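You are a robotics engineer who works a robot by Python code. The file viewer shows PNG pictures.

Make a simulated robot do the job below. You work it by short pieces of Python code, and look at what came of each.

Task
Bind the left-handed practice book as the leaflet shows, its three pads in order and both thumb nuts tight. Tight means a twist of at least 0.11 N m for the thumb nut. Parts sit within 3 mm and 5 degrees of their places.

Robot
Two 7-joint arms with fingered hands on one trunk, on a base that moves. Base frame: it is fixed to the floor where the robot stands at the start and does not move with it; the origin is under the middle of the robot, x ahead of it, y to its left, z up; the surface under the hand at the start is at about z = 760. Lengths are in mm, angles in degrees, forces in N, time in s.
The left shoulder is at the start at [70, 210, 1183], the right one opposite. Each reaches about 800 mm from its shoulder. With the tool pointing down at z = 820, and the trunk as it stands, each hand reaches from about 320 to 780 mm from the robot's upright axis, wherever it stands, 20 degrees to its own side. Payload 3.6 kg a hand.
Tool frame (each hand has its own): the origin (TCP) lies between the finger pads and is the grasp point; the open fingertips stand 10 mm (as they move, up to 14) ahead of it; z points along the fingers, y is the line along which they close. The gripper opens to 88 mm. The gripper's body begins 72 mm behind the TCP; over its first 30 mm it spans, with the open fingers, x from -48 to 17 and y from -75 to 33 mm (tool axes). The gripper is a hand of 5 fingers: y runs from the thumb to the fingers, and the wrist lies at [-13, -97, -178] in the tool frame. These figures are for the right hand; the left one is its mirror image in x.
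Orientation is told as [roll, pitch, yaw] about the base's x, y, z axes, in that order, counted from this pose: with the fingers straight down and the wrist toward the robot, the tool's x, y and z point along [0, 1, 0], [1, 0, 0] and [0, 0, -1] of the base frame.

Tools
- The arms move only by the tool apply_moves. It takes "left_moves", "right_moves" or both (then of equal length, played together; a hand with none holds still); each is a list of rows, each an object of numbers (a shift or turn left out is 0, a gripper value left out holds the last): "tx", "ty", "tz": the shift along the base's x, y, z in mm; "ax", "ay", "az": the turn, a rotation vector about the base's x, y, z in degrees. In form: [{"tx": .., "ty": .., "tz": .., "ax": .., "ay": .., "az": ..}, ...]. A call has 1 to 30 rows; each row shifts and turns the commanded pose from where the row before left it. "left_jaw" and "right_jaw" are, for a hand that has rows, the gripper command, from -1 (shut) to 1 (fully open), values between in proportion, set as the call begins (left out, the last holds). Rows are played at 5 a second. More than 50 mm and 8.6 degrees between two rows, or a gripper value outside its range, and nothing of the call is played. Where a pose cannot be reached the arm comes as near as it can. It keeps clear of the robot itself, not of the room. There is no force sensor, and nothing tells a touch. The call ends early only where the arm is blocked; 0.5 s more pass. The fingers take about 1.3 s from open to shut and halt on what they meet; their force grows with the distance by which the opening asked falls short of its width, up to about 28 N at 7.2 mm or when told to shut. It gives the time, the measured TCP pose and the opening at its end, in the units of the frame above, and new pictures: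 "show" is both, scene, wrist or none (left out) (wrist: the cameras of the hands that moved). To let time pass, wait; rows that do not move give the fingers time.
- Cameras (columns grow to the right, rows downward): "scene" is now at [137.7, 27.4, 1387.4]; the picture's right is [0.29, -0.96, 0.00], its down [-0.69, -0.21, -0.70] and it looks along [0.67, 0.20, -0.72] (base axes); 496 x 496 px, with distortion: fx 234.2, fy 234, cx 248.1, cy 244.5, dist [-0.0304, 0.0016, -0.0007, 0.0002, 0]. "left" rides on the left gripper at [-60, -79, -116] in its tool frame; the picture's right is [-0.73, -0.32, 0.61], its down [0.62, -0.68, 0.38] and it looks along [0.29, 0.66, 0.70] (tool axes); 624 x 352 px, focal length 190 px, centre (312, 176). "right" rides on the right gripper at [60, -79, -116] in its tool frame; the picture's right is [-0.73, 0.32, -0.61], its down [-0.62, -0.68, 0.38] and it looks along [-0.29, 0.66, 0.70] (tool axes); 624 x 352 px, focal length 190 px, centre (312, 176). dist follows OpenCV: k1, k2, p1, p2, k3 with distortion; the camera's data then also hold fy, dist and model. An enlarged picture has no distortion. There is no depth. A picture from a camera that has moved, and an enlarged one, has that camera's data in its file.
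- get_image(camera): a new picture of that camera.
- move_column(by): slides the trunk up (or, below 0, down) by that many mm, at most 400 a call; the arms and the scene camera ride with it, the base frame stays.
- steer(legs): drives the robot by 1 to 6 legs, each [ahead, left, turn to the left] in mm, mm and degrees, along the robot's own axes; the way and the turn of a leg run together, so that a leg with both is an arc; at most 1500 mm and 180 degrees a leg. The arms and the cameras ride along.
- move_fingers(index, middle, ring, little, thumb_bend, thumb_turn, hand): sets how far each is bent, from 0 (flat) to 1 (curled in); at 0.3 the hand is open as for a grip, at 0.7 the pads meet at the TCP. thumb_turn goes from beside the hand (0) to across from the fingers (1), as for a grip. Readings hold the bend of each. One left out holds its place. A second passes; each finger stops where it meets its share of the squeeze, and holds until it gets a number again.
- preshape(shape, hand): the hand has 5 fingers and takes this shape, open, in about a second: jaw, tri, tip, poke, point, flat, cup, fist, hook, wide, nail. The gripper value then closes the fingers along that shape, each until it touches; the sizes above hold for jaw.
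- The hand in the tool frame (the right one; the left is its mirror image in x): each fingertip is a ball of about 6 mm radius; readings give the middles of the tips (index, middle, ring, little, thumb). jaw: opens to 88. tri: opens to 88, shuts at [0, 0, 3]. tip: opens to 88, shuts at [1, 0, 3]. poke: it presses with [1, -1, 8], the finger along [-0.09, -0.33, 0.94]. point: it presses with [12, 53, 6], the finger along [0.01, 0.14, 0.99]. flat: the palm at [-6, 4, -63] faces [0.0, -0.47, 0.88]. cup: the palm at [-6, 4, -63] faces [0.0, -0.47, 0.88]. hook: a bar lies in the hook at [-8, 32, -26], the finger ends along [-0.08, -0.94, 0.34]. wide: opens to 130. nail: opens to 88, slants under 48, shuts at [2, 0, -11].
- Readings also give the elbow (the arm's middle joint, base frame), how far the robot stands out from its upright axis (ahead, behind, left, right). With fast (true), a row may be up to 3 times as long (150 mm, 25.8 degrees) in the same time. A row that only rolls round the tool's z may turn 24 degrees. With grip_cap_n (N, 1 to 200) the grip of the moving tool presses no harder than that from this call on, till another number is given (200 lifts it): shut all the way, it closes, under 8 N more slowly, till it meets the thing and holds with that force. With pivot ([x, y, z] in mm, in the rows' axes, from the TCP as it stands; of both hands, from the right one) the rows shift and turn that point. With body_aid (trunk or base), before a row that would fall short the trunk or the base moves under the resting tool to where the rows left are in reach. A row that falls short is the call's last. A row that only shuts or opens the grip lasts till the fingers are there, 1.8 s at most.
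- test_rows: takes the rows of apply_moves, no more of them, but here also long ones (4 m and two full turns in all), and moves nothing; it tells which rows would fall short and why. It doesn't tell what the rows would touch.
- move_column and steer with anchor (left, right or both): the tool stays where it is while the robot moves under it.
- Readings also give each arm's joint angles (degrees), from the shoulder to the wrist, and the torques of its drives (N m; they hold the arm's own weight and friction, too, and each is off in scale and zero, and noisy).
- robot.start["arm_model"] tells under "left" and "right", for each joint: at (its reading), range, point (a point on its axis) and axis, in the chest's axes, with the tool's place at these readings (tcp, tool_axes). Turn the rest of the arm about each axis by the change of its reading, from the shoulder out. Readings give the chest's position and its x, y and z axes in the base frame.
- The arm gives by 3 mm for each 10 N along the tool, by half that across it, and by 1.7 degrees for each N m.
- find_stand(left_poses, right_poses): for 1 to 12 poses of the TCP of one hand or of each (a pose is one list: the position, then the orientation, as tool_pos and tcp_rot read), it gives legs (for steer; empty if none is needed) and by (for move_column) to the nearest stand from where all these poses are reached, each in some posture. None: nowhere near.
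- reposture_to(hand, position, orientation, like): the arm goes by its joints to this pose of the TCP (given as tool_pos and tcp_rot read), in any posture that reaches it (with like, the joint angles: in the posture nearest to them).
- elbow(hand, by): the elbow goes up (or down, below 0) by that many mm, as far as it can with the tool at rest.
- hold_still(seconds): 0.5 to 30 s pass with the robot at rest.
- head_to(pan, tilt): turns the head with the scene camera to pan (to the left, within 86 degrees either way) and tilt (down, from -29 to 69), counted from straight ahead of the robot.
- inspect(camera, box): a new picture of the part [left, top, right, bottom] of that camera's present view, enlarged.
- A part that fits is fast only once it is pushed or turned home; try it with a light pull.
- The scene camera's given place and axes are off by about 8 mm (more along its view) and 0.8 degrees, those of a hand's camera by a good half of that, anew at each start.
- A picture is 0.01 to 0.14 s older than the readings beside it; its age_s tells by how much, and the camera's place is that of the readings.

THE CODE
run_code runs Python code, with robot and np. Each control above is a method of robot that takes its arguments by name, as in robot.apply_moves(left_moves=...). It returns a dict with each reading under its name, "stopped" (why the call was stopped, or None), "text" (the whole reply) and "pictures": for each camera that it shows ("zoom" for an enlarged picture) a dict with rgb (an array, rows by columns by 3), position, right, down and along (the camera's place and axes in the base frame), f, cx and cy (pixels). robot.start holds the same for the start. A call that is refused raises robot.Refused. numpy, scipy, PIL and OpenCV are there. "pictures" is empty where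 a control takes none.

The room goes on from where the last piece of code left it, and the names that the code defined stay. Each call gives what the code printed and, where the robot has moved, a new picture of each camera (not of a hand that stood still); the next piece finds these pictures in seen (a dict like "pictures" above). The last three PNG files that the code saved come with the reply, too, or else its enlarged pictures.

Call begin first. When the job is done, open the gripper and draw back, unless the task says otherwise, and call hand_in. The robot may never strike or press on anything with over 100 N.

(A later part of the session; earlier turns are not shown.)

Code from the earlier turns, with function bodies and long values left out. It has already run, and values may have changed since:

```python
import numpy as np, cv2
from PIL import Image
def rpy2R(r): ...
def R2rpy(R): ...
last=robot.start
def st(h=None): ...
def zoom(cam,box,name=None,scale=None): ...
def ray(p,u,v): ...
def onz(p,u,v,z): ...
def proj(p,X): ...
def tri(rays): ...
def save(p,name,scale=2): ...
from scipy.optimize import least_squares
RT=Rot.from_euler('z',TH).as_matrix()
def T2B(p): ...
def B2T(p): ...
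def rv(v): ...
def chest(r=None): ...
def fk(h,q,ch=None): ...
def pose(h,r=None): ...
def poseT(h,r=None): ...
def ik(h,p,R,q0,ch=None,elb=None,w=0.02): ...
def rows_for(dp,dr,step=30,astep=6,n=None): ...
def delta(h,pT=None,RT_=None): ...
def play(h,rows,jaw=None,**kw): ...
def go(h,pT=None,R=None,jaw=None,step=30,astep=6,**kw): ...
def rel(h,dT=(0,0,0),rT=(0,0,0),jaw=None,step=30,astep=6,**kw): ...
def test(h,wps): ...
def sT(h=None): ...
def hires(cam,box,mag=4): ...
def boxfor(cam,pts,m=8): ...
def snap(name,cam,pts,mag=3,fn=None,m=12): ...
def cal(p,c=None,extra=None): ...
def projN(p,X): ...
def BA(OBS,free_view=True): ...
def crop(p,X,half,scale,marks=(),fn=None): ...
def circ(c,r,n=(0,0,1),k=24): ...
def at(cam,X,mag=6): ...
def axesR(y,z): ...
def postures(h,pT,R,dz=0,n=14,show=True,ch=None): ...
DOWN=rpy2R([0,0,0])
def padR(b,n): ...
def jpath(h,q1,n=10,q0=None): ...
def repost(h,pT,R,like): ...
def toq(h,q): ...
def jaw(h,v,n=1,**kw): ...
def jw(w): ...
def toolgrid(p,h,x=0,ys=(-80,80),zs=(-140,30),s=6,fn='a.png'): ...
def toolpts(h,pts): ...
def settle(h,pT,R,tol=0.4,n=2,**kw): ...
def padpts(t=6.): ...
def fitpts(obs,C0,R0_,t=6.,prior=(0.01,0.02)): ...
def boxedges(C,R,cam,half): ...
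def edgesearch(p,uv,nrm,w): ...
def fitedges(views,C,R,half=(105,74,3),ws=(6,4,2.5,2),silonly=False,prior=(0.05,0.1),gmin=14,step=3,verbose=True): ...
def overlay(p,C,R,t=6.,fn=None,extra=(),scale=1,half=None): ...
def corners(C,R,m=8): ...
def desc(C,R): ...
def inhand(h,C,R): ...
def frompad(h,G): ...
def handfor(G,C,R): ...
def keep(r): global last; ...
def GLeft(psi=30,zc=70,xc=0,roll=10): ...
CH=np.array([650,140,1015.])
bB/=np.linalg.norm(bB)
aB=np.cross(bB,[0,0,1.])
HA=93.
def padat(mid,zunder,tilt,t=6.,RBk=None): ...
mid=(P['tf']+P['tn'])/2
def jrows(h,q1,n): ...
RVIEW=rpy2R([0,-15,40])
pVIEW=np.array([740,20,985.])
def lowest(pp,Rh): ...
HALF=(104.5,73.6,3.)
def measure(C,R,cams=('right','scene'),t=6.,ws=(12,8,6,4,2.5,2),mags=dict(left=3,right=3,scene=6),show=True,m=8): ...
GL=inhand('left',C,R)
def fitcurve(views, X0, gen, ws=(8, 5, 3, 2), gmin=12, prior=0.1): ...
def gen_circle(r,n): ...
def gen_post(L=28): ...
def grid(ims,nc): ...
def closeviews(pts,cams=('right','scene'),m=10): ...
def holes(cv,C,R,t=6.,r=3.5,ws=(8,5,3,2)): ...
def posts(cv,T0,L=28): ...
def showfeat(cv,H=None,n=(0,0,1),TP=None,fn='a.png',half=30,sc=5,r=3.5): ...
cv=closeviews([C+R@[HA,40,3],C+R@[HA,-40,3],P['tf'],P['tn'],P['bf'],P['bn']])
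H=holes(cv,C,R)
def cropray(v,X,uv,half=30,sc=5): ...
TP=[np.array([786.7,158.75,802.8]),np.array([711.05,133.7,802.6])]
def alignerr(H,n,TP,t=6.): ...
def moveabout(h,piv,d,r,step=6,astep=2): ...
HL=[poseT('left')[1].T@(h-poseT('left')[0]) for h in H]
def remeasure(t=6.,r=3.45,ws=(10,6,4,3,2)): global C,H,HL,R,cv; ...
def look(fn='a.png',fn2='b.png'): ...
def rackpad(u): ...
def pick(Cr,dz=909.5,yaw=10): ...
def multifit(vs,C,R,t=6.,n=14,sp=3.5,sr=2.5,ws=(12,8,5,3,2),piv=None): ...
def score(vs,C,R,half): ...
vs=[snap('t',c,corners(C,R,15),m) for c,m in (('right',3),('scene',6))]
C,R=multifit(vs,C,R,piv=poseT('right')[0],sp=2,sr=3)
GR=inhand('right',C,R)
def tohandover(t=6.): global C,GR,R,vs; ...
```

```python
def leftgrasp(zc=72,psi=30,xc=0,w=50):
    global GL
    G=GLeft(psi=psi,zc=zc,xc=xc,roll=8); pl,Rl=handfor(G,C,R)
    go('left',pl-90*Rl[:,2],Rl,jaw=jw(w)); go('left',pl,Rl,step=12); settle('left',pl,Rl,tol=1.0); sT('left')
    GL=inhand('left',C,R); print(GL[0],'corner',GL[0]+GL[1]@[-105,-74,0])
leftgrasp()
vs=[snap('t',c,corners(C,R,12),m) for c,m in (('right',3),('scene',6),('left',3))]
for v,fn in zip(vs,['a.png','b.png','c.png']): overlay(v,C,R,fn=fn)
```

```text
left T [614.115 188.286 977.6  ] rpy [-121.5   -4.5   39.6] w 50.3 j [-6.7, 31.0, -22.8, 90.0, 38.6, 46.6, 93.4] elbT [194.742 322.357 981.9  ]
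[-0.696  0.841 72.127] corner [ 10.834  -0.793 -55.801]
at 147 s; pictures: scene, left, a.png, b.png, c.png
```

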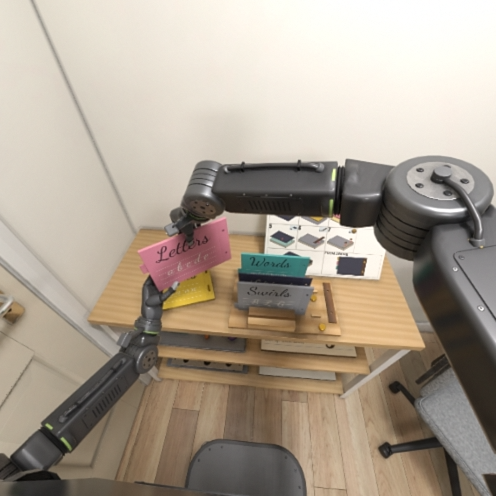

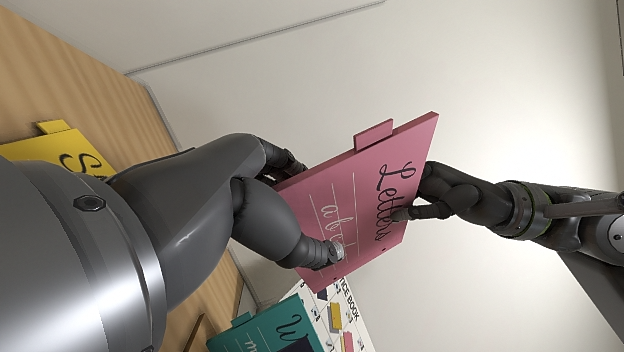

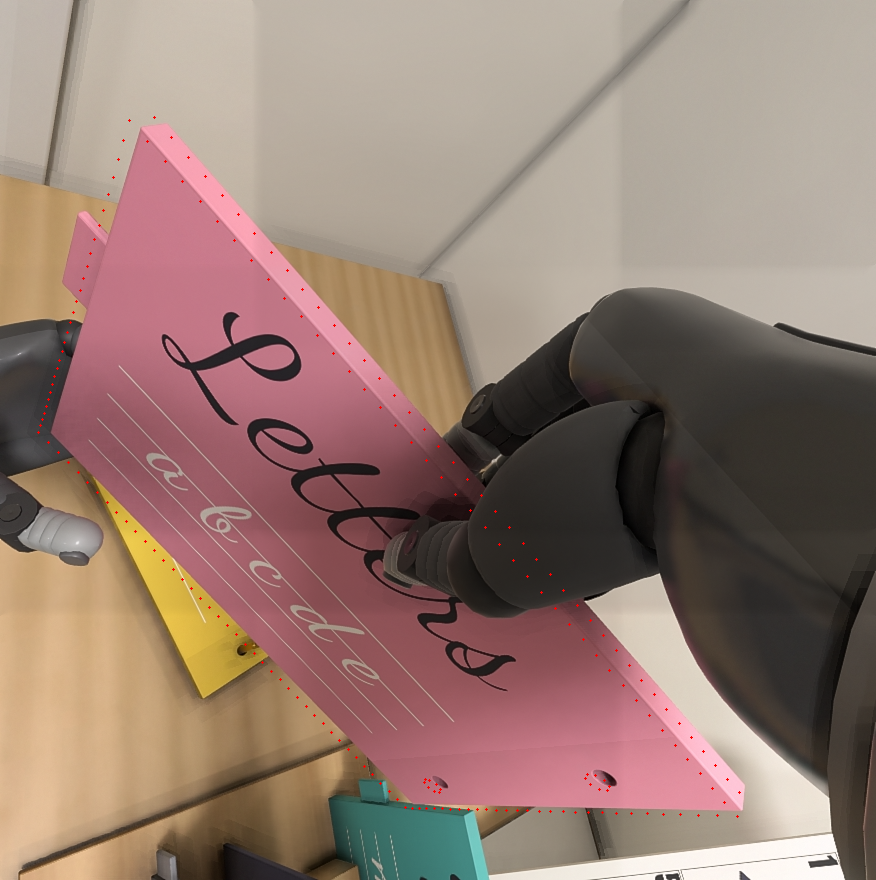

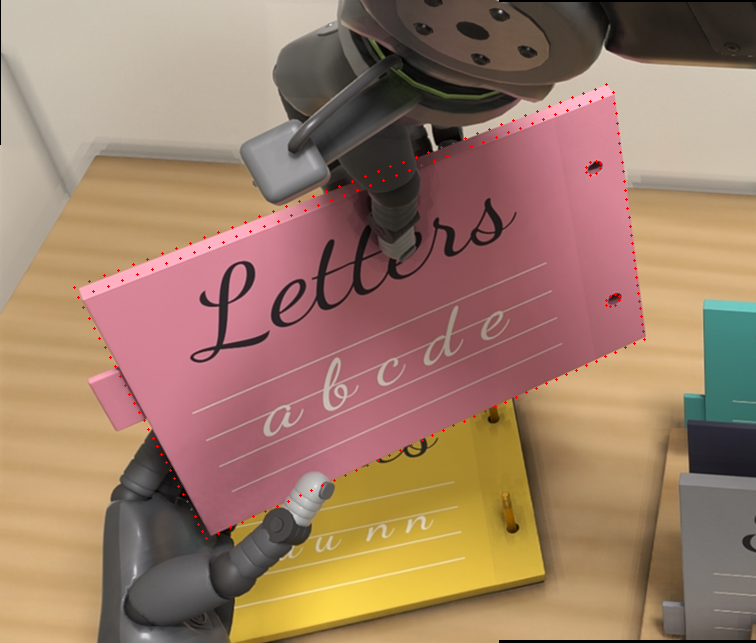

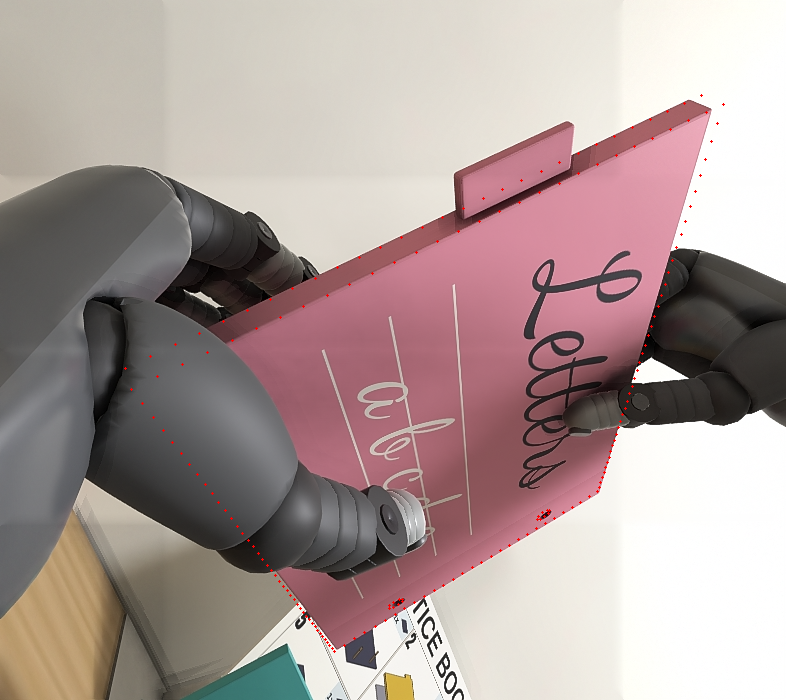

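```python
GLy=(np.array([5.958,3.816,70.173]),np.array([[0.586,-0.802,-0.12],[0.029,0.168,-0.985],[0.81,0.574,0.122]])); U_,_,V_=np.linalg.svd(GLy[1]); GLy=(GLy[0],U_@V_)
GLv=(np.array([4.992,-5.964,70.159]),np.array([[0.583,-0.786,-0.207],[-0.161,0.137,-0.977],[0.796,0.603,-0.047]])); U_,_,V_=np.linalg.svd(GLv[1]); GLv=(GLv[0],U_@V_)
jaw('left',-1); jaw('left',-1,1); print(last['left_fingertips'])
jaw('right',jw(50)); rel('right',[0,0,48],step=16)
C,R=frompad('left',GLv)
vs=[snap('t',c,corners(C,R,20),m) for c,m in (('right',3),('scene',5),('left',3))]
C,R=multifit(vs,C,R,piv=poseT('left')[0],sp=1.5,sr=3.5,n=16); GL=inhand('left',C,R); print(GL,'corner',GL[0]+GL[1]@[-105,-74,0])
```

```text
[[-5.4, 4.0, 4.6], [7.3, 4.2, 2.2], [22.5, 1.4, 0.3], [36.4, 0.6, -10.3], [-1.4, -8.9, 3.2]]
edge fit n 735 med 0.4 inl 0.74
score 0.739
C [ 652.492  133.517 1005.171] a [ 0.555 -0.824 -0.113] b [ 0.145 -0.038  0.989] n [-0.819 -0.566  0.099]
(array([10.527, -3.087, 71.755]), array([[ 0.605, -0.772, -0.194],
       [-0.104,  0.165, -0.981],
       [ 0.789,  0.613,  0.02 ]])) corner [  4.149  -4.409 -56.536]
at 153 s; pictures: scene, right, left, a.png, b.png, c.png
```

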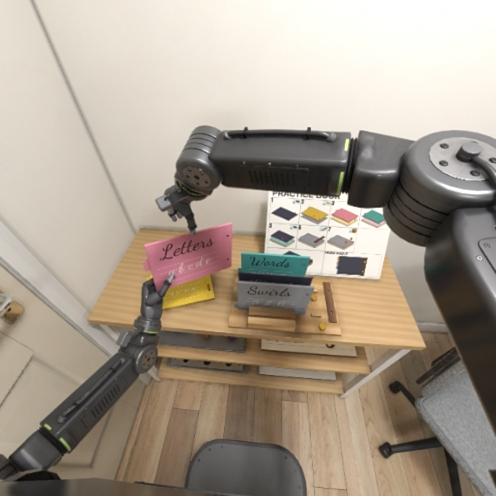

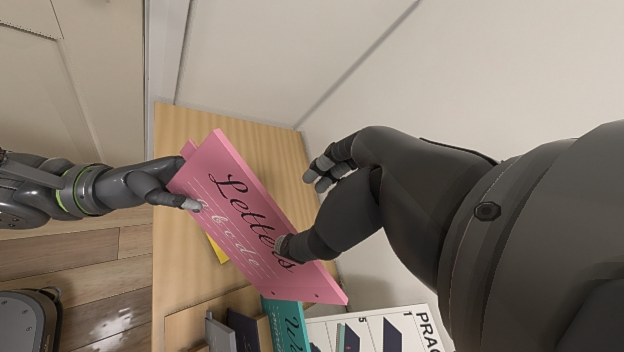

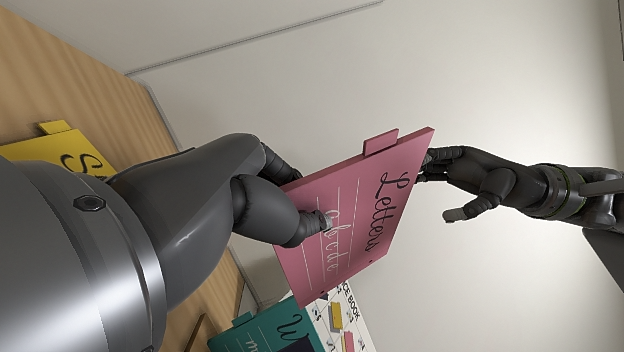

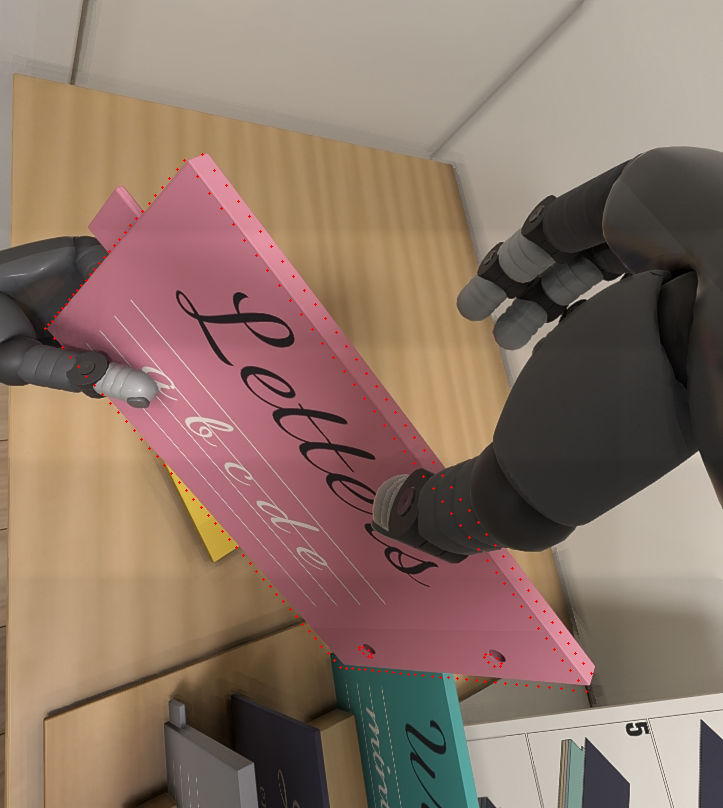

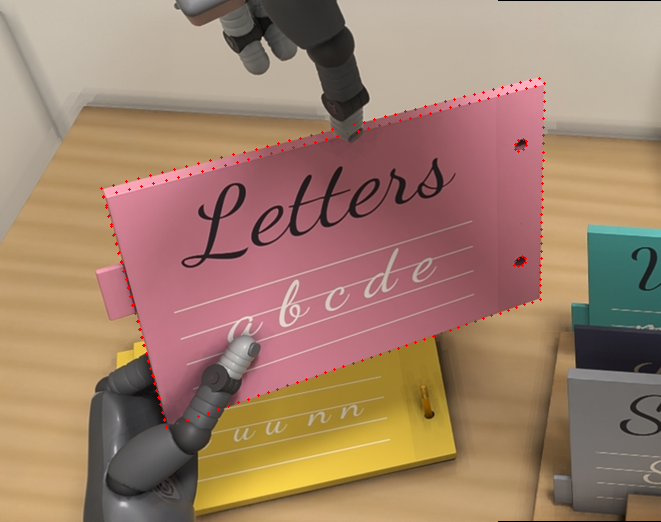

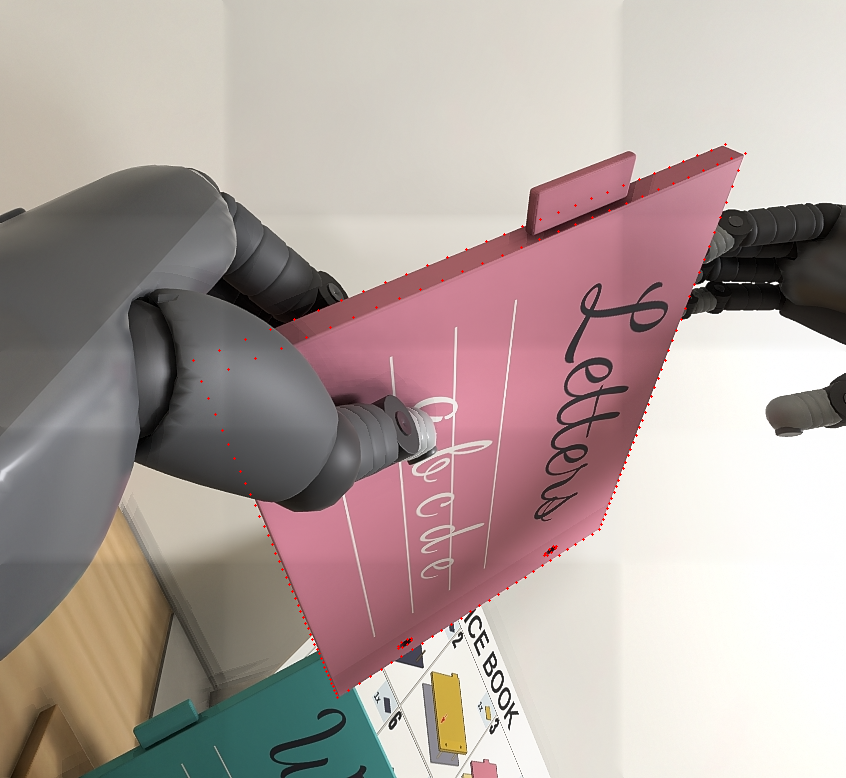

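```python
def flatten(t=6.,Gexp=None):
    global C,R,GL,vs
    Gexp=Gexp or GLy
    go('right',[690,-10,1105],rpy2R([0,-10,40]),step=35)
    Cp,Rp=padat(mid+[-10,25,0],878,5); pp,Rpl=handfor(Gexp,Cp,Rp)
    qp,e=ik('left',T2B(pp),RT@Rpl,np.array([-5,34,3,95,62,-46,125.])); print(qp,e)
    q0=np.array(last['left_joint angles']); ok=True
    for s in np.linspace(0,1,7):
        p,Rh,pts=fk('left',q0+(qp-q0)*s); p=B2T(p);Rh=RT.T@Rh; cs=np.array(corners(p+Rh@Gexp[0],Rh@Gexp[1],0))
        print(np.round(p),'wr',np.round(B2T(pts[5])),'br',np.round(cs[2]),'tr',np.round(cs[3]))
        if cs[:,2].min()<835 or B2T(pts[5])[1]>430: ok=False
    if not ok: print('path not ok'); return
    play('left',jrows('left',qp,22)); sT('left')
    go('right',pVIEW,RVIEW,step=30)
    C,R=frompad('left',Gexp)
    vs=[snap('t',c,corners(C,R,20),m) for c,m in (('right',3),('scene',5),('left',3))]
    C,R=multifit(vs,C,R,t=t,piv=poseT('left')[0],sp=1.5,sr=3,n=16); GL=inhand('left',C,R); print(GL,'corner',GL[0]+GL[1]@[-105,-74,0])
flatten()
```

```text
[ -5.991  33.342   7.581  92.374  74.038 -46.516 117.445] 0.005987978351664647
[612. 187. 980.] wr [452. 243. 869.] br [714.  61. 930.] tr [ 731.   61. 1077.]
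[648. 221. 958.] wr [464. 267. 885.] br [738.  91. 895.] tr [ 789.  103. 1033.]
[671. 251. 935.] wr [475. 291. 901.] br [746. 115. 868.] tr [827. 141. 988.]
[681. 276. 914.] wr [483. 316. 918.] br [741. 130. 851.] tr [846. 170. 947.]
[681. 293. 898.] wr [488. 341. 936.] br [726. 137. 848.] tr [849. 187. 913.]
[672. 302. 890.] wr [491. 365. 955.] br [702. 138. 857.] tr [837. 190. 890.]
[655. 304. 890.] wr [491. 389. 974.] br [671. 136. 880.] tr [812. 183. 880.]
left T [654.825 305.334 887.9  ] rpy [-103.4   80.    40.7] w 0.0 j [-6.8, 36.1, 5.2, 93.4, 74.4, -43.9, 120.2] elbT [ 196.787  359.761 1003.4  ]
edge fit n 846 med 0.59 inl 0.64
score 0.743
C [707.38  254.232 882.89 ] a [ 0.301 -0.947 -0.112] b [ 0.953  0.303 -0.006] n [ 0.04  -0.105  0.994]
(array([11.067,  6.225, 72.362]), array([[ 0.601, -0.792, -0.107],
       [ 0.043,  0.166, -0.985],
       [ 0.798,  0.588,  0.134]])) corner [  6.545 -10.565 -54.912]
at 161 s; pictures: scene, right, left, a.png, b.png, c.png
```

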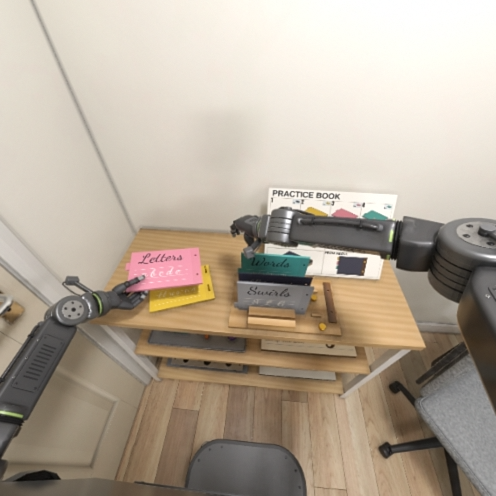

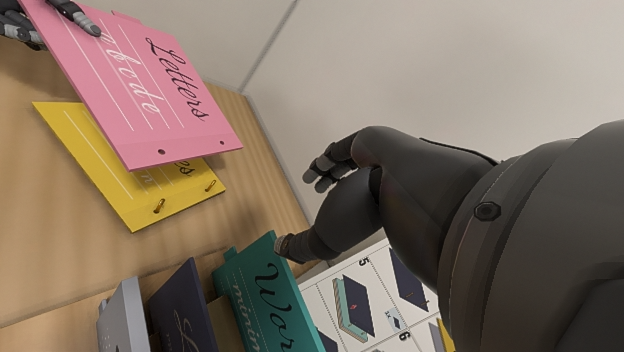

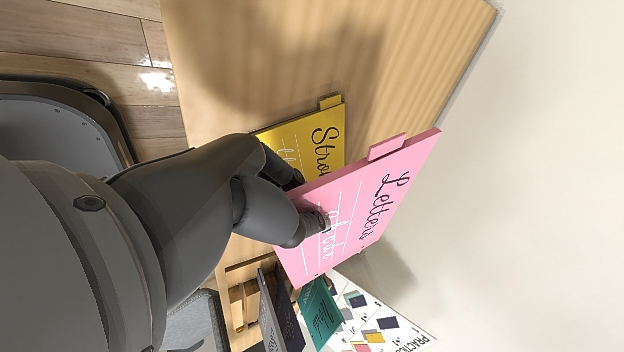

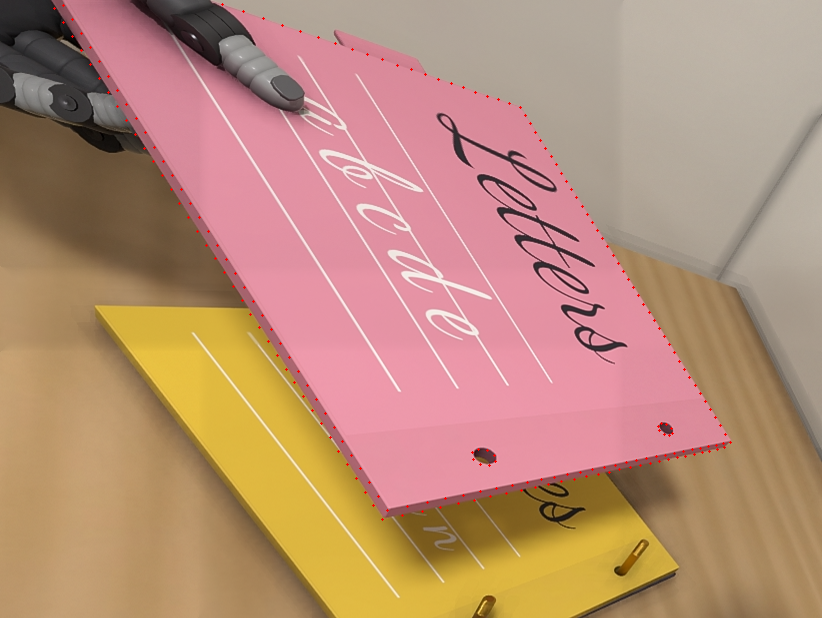

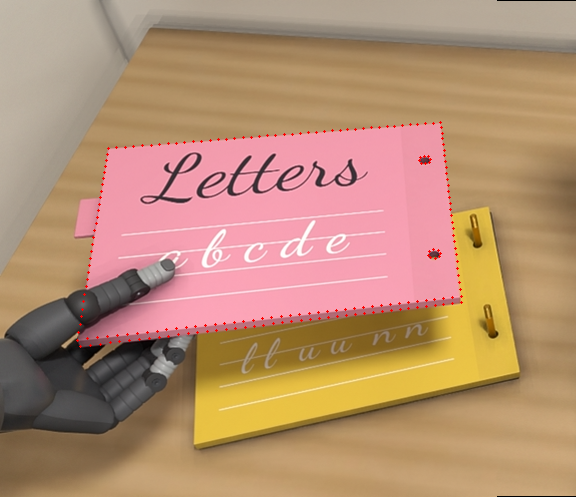

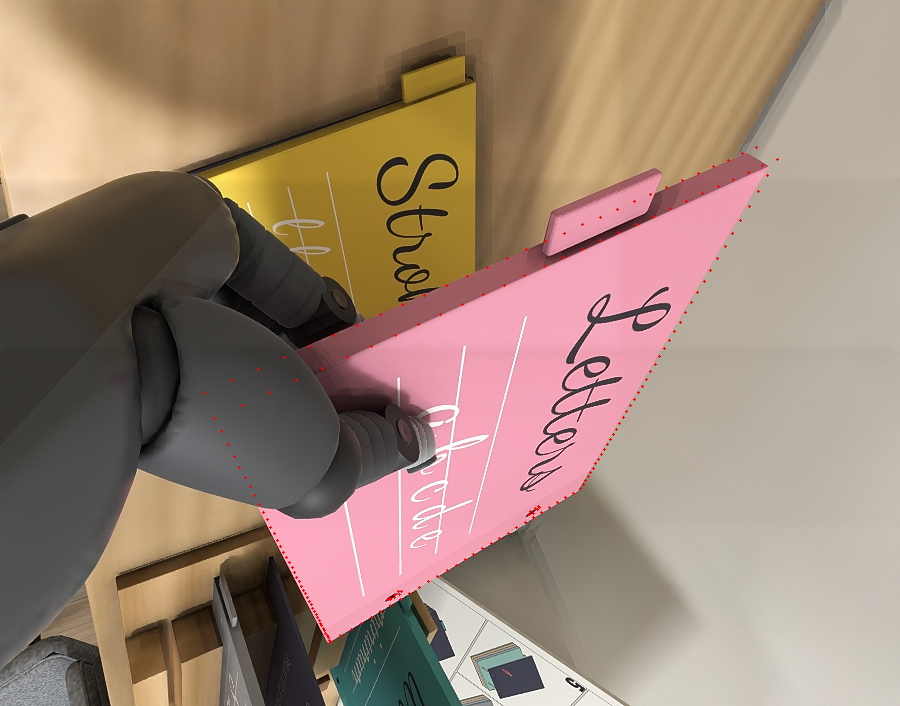

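```python
def hover(t=6.,tilt=8.5,zu=813,r=3.45):
    global C,R,GL,vs,cv,H,HL,TPm
    mid_=(TP[0]+TP[1])/2
    Cp,Rp=padat(mid_-24*aB,zu,tilt,t); pp,Rpl=handfor(GL,Cp,Rp); print('lowest',lowest(pp,Rpl)[0])
    go('left',pp,Rpl,step=12,astep=3); sT('left')
    C,R,vs=measure(*frompad('left',GL),cams=('right','scene','left'),m=12,t=t,ws=(5,3,2),show=False); GL=inhand('left',C,R)
    cv=closeviews([C+R@[HA,40,3],C+R@[HA,-40,3],TP[0],TP[1],TP[0]-[0,0,30],TP[1]-[0,0,30]])
    H=holes(cv,C,R,t,r,ws=(10,6,4,3,2)); HL=[poseT('left')[1].T@(h-poseT('left')[0]) for h in H]
    ims=[]
    for v in cv:
        for X in H: ims.append(crop(v,X,30,5,[circ(X,r,R[:,2],16)]))
        for X in TP: ims.append(crop(v,X,30,5,[circ(X,1.5,(0,0,1),8)]))
    Image.fromarray(grid(ims,4)).save('a.png')
def tips(f_r,n_r,f_s,n_s):
    global TP
    o=[tri([cropray(cv[0],TP[0],f_r),cropray(cv[1],TP[0],f_s)]),tri([cropray(cv[0],TP[1],n_r),cropray(cv[1],TP[1],n_s)])]
    print(o,np.linalg.norm(o[0][0]-o[1][0])); TP=[o[0][0],o[1][0]]
hover()
```

```text
lowest [636.695 320.204 795.563]
left T [659.408 305.951 837.1  ] rpy [-95.   79.2  49.8] w 0.0 j [-4.2, 32.4, 2.5, 84.5, 74.9, -40.3, 112.1] elbT [210.395 338.984 989.9  ]
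edge fit n 892 med 0.37 inl 0.67
C [712.317 255.44  830.79 ] a [ 0.311 -0.94  -0.139] b [ 0.949  0.315 -0.007] n [ 0.05 -0.13  0.99]
hole [779.58  182.051 819.818] 0.43 vs pad fit [ 0.259  1.867 -0.721]
hole [703.723 157.171 819.937] 0.45 vs pad fit [ 0.341  2.149 -1.132]
at 163 s; pictures: scene, left, a.png
```

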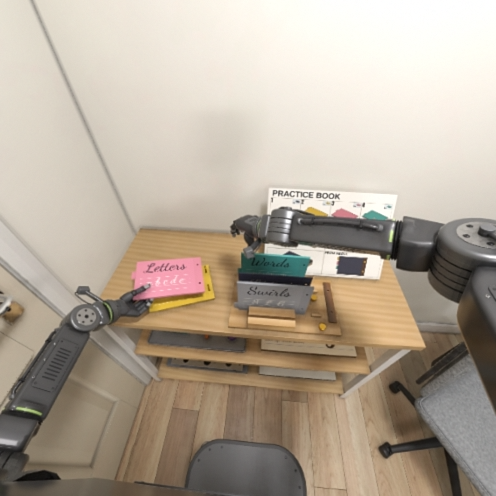

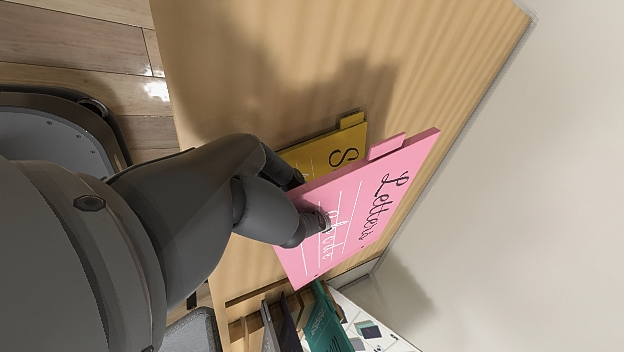

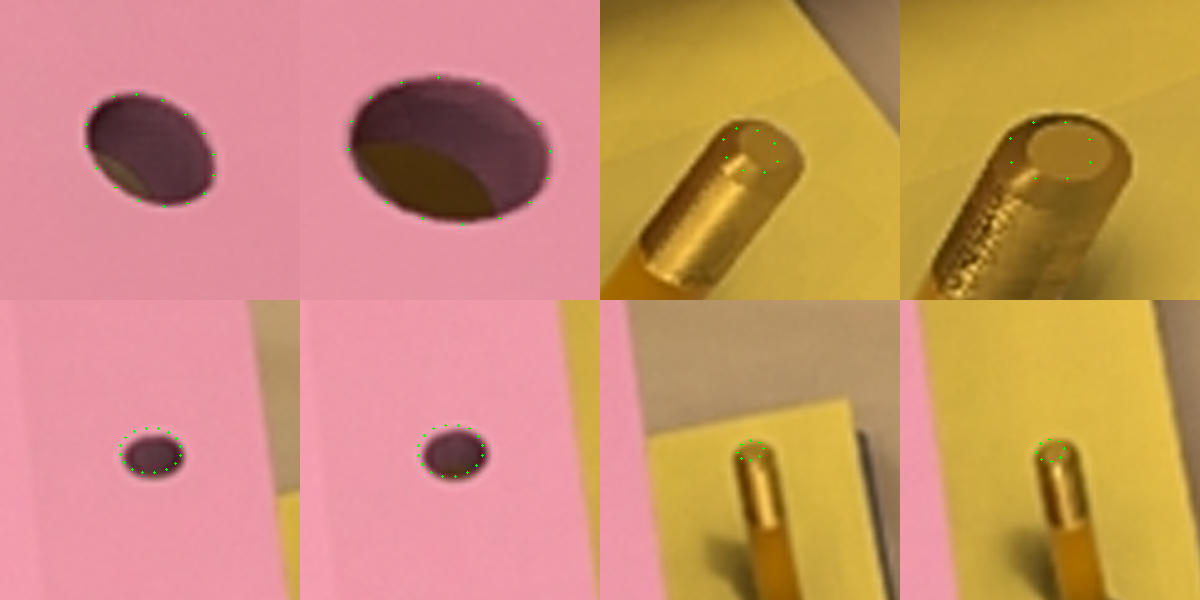

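```python
def tips(f_r,n_r,f_s,n_s):
    global TP
    out=[]
    for X0,uvs in ((TP[0],(f_r,f_s)),(TP[1],(n_r,n_s))):
        ob=[(cal(v),projN(cal(v),X0)[0]-30+(np.array(uv)%300)/5) for v,uv in zip(cv,uvs)]
        s=least_squares(lambda x: np.concatenate([projN(q,x)[0]-uv for q,uv in ob]),X0); out.append(s.x); print('tip',s.x,s.x-X0,np.round(s.fun,1))
    TP=out; print(np.linalg.norm(TP[0]-TP[1]))
tips((767,146),(1068,152),(752,451),(1055,451))
def over(t=6.,gap=4.5,r=3.45):
    m,d,yaw=alignerr(H,R[:,2],TP,t); g=np.mean([(h-R[:,2]*t-T)[2] for h,T in zip(H,TP)])
    moveabout('left',m,d+[0,0,gap-g],[0,0,yaw]); sT('left')
    return remeasure(t,r)
m,d,yaw=over()
```

```text
tip [787.824 159.085 802.353] [ 1.124  0.335 -0.447] [-0.4  0.4 -0.5 -1.2]
tip [711.808 133.722 802.021] [ 0.758  0.022 -0.579] [-0.1  0.3 -0.6 -0.7]
80.13689722975823
err xy [  8.345 -23.676] yaw 0.29 underside above tips [11.5 12. ]
left T [667.421 281.716 830.6  ] rpy [-94.8  79.2  50.1] w 0.0 j [-2.8, 30.1, 0.2, 84.7, 70.4, -39.0, 115.0] elbT [215.581 330.386 986.2  ]
hole [788.146 158.557 814.166] 0.65 vs pred [0.338 0.516 0.96 ]
hole [712.313 133.197 816.248] 0.65 vs pred [0.317 0.173 2.896]
err xy [-0.23   0.056] yaw -0.04 underside above tips [5.9 8.3]
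at 164 s; pictures: scene, left, a.png
```

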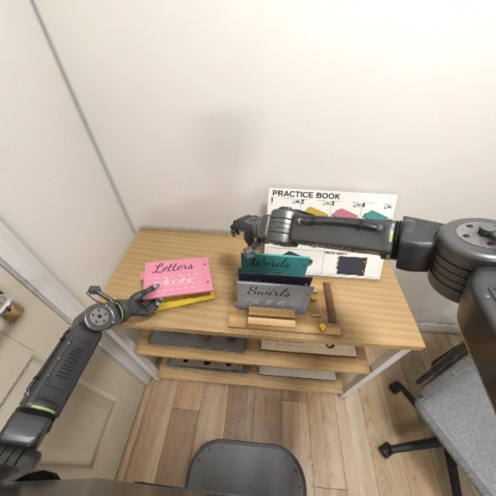

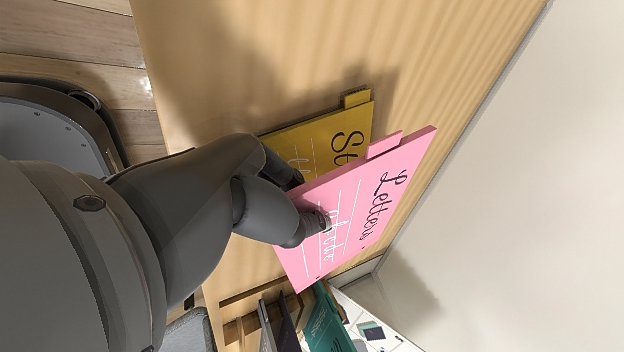

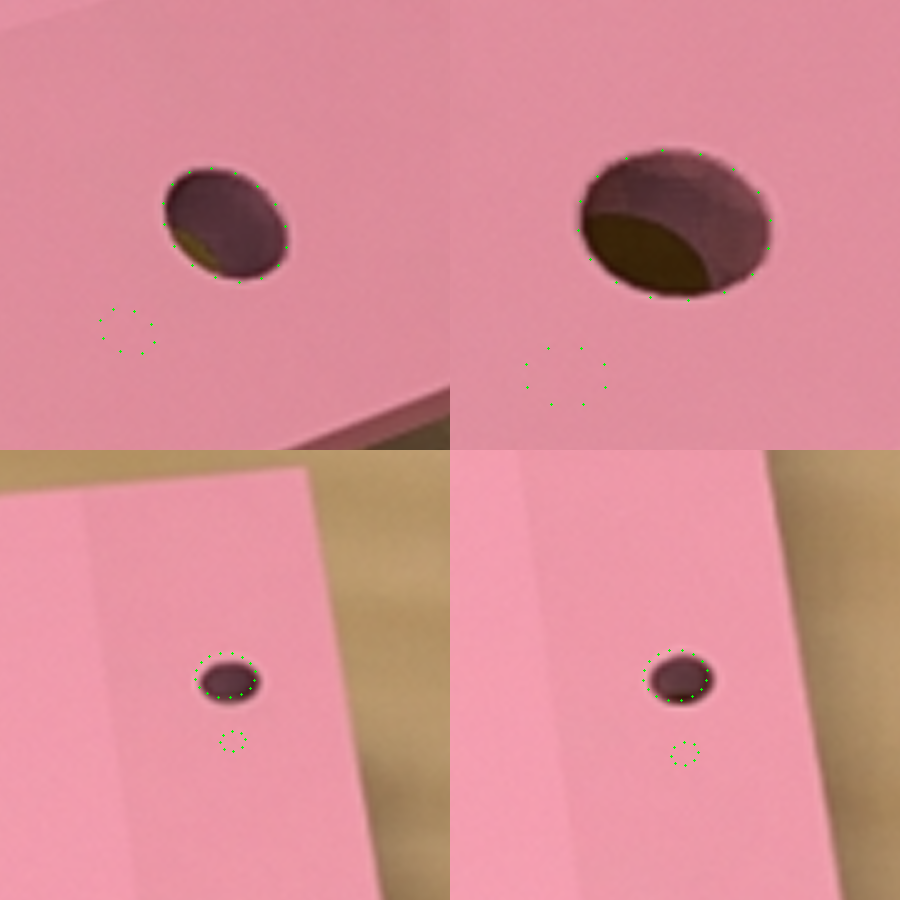

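```python
def level_lower(depth=4,t=6.,r=3.45):
    global m,d,yaw
    g=[(h-R[:,2]*t-T)[2] for h,T in zip(H,TP)]; roll=np.degrees((g[1]-g[0])/80)
    moveabout('left',m,d*0.9+[0,0,min(0,2.5-np.mean(g))],aB*roll+[0,0,yaw*0.7]); 
    rel('left',[0,0,-min(2.5,np.mean(g))-depth],step=3); sT('left')
    m,d,yaw=remeasure(t,r); print('lowest',lowest(*poseT('left'))[0])
level_lower()
```

```text
left T [668.439 281.67  817.5  ] rpy [-98.4  77.3  46.6] w 0.0 j [-2.4, 28.7, 0.0, 81.6, 73.1, -36.7, 109.1] elbT [219.331 324.308 980.5  ]
hole [789.121 158.887 804.29 ] 0.62 vs pred [-0.588  0.07   1.402]
hole [713.263 133.421 803.642] 0.6 vs pred [-0.603  0.008  1.481]
err xy [-1.305 -0.278] yaw -0.11 underside above tips [-4.  -4.3]
lowest [638.351 285.277 775.504]
at 167 s; pictures: scene, left, a.png
```

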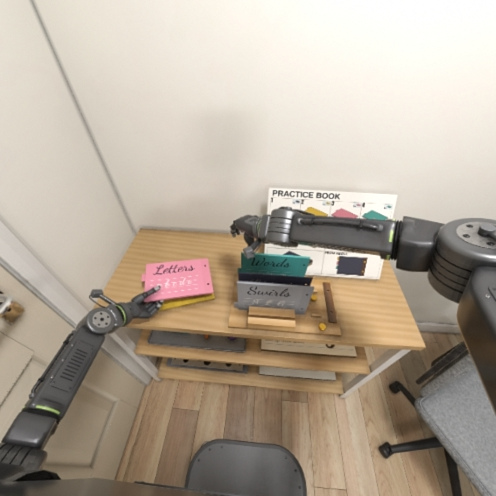

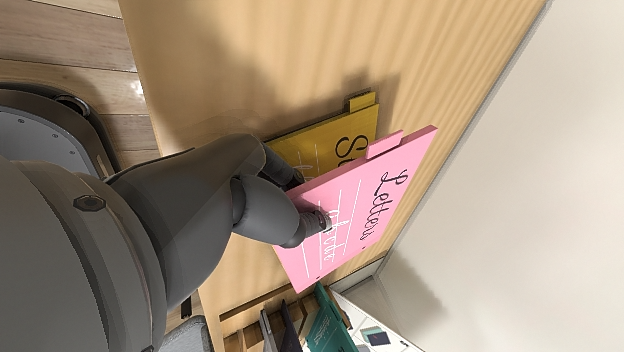

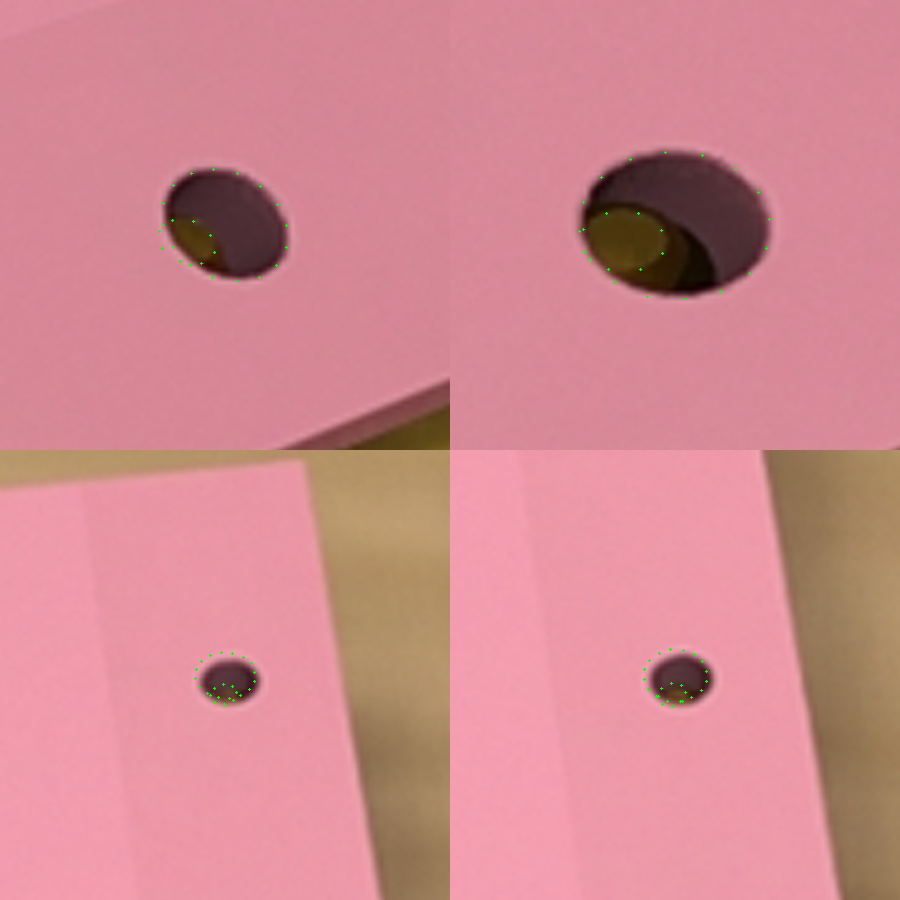

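```python
def deeper(S,dt=2.5,clear=2.5):
    o,Rh=poseT('left'); r_=bB*dt; o2=m+rv(r_)@(o-m); low=lowest(o2,rv(r_)@Rh)[0][2]; dz=S+clear-low; print('down',dz)
    moveabout('left',m,d*0.7+[0,0,dz],r_,step=1.5,astep=0.5); sT('left'); print('lowest',lowest(*poseT('left'))[0])
deeper(769.5); look();
```

```text
down -10.821559246847869
left T [666.626 279.338 815.   ] rpy [-91.3  76.5  53.4] w 0.0 j [-2.6, 28.9, -0.6, 82.3, 69.9, -36.5, 111.2] elbT [216.534 327.575 980.9  ]
lowest [636.022 284.205 773.506]
at 168 s; pictures: scene, left, a.png, b.png
```

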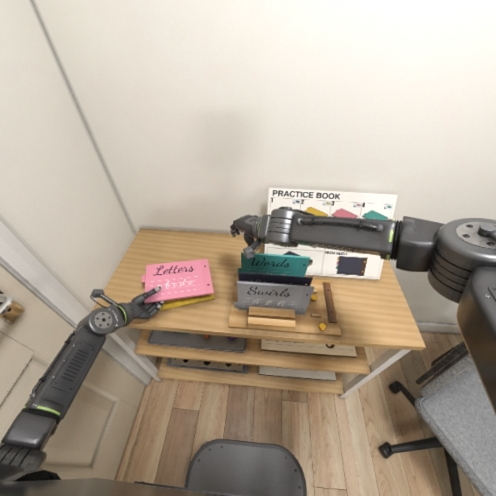

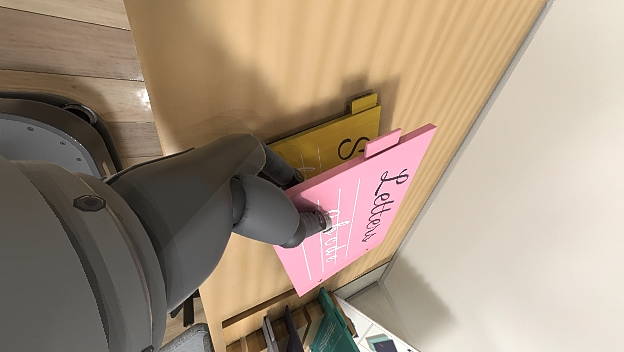

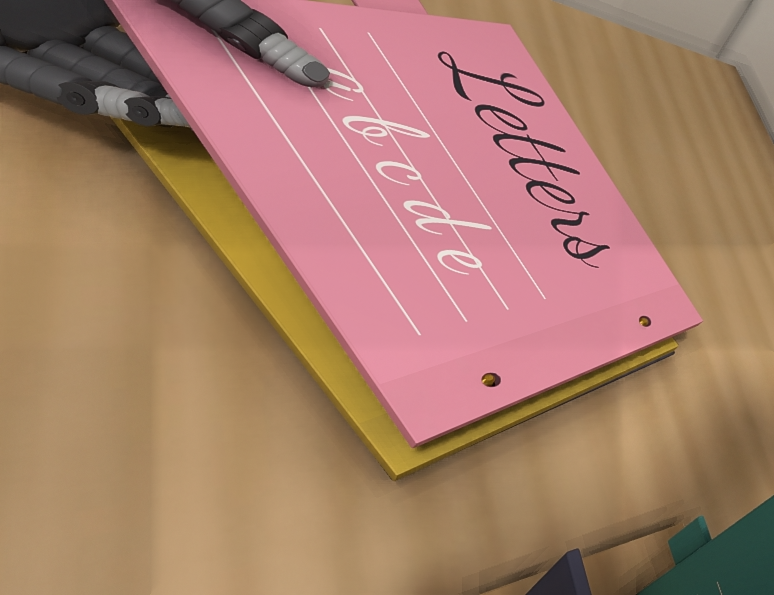

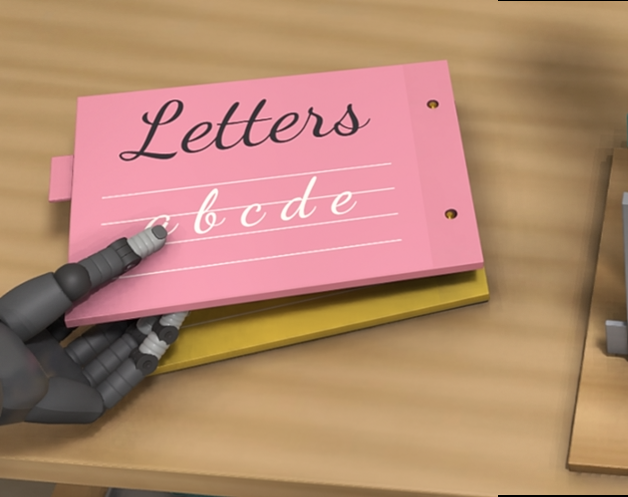

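```python
Cq,Rq=padat((TP[0]+TP[1])/2,797,8.5)
vs=[snap('t',c,corners(Cq,Rq,12),m_) for c,m_ in (('right',3),('scene',6),('left',3))]
C,R=multifit(vs,Cq,Rq,sp=1.5,sr=1,n=8); GL=inhand('left',C,R); print(GL)
print('tilt about b',np.degrees(np.arcsin(-R[2,0])),'about a',np.degrees(np.arcsin(R[2,1])))
HL=[poseT('left')[1].T@(C+R@[HA-1.5,b_,2]-poseT('left')[0]) for b_ in (40,-40)]
m,d,yaw=remeasure()
```

```text
edge fit n 841 med 0.38 inl 0.65
score 0.797
C [718.451 231.018 811.427] a [ 0.323 -0.938 -0.123] b [0.946 0.325 0.004] n [ 0.036 -0.117  0.992]
(array([10.104,  1.632, 70.205]), array([[ 0.592, -0.79 , -0.158],
       [-0.012,  0.188, -0.982],
       [ 0.806,  0.584,  0.102]]))
tilt about b 7.036891371752566 about a 0.25567632852508304
hole [788.637 159.171 801.266] 0.3 vs pred [ 2.741  1.267 -1.115]
hole [712.934 133.146 800.512] 0.3 vs pred [ 2.699  1.226 -1.512]
err xy [-0.841 -0.177] yaw -0.52 underside above tips [-7.  -7.5]
at 168 s; pictures: b.png, c.png, a.png
```

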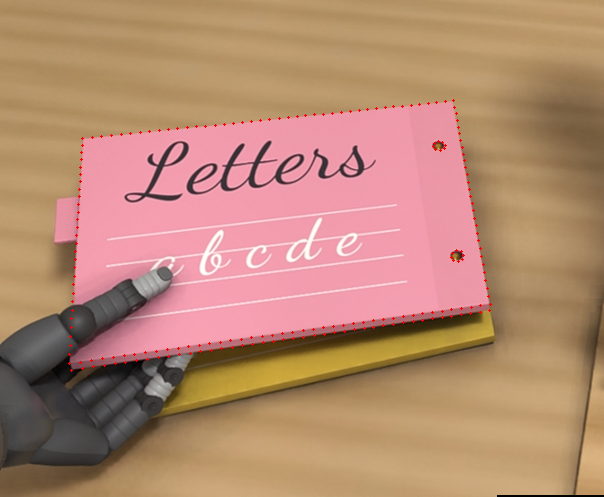

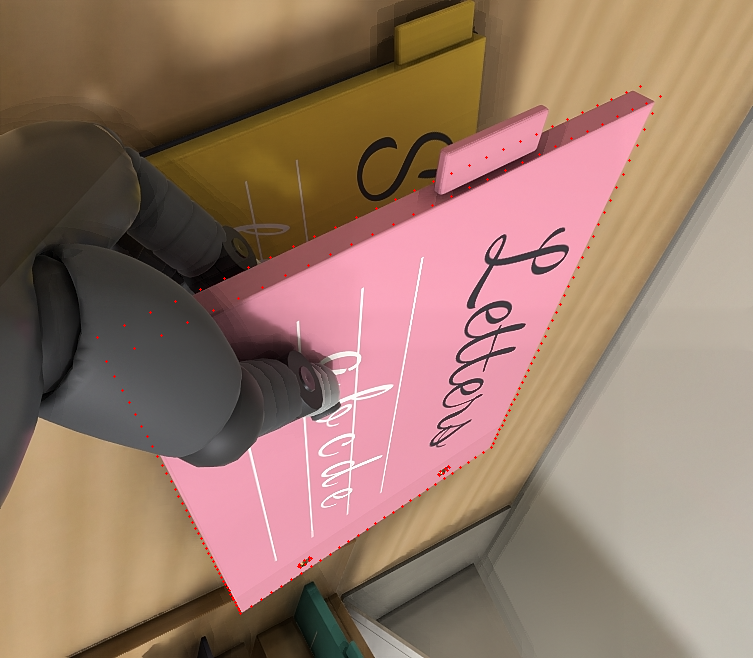

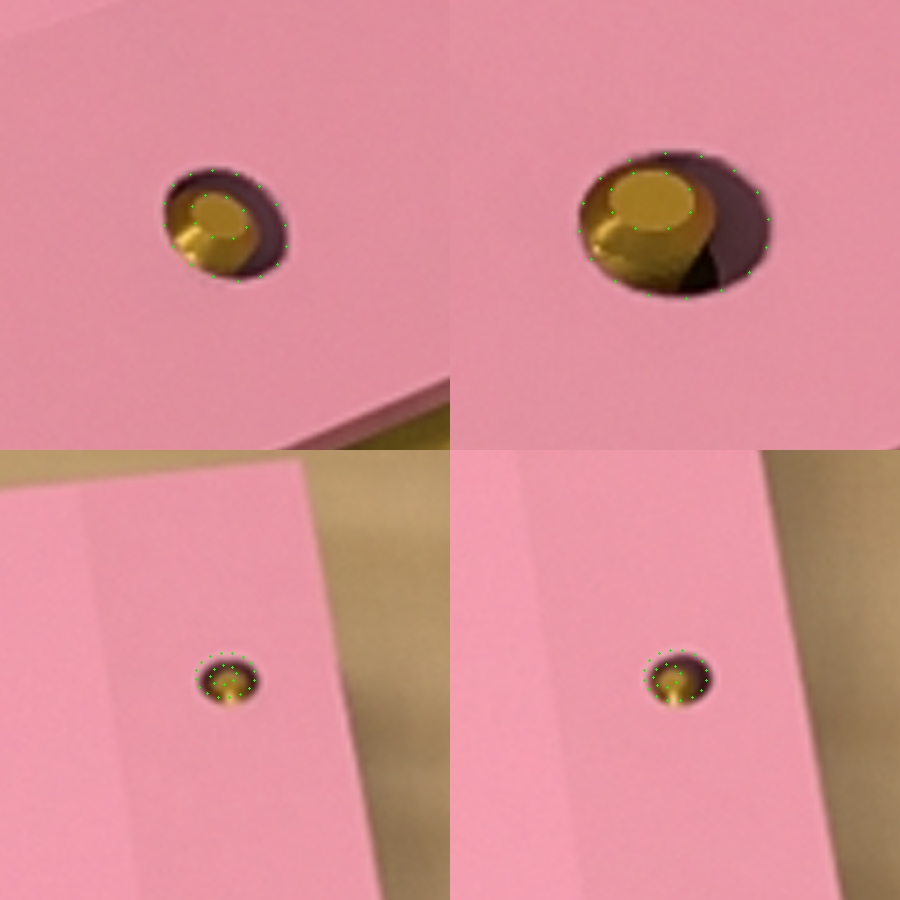

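```python
rel('left',-1.0*aB-0.9*bB); sT('left')
m,d,yaw=remeasure(ws=(14,10,6,4,3,2)); look('b.png','c.png');
```

```text
left T [665.12  280.329 814.8  ] rpy [-91.2  76.5  53.6] w 0.0 j [-2.8, 28.8, -0.5, 82.5, 69.8, -36.4, 111.3] elbT [214.99  323.836 983.9  ]
hole [788.255 159.255 798.491] 0.42 vs pred [ 0.914 -1.129 -2.506]
hole [712.628 133.092 797.483] 0.41 vs pred [ 0.943 -1.132 -2.779]
err xy [-0.495 -0.193] yaw -0.63 underside above tips [ -9.8 -10.5]
at 169 s; pictures: scene, a.png, b.png, c.png
```

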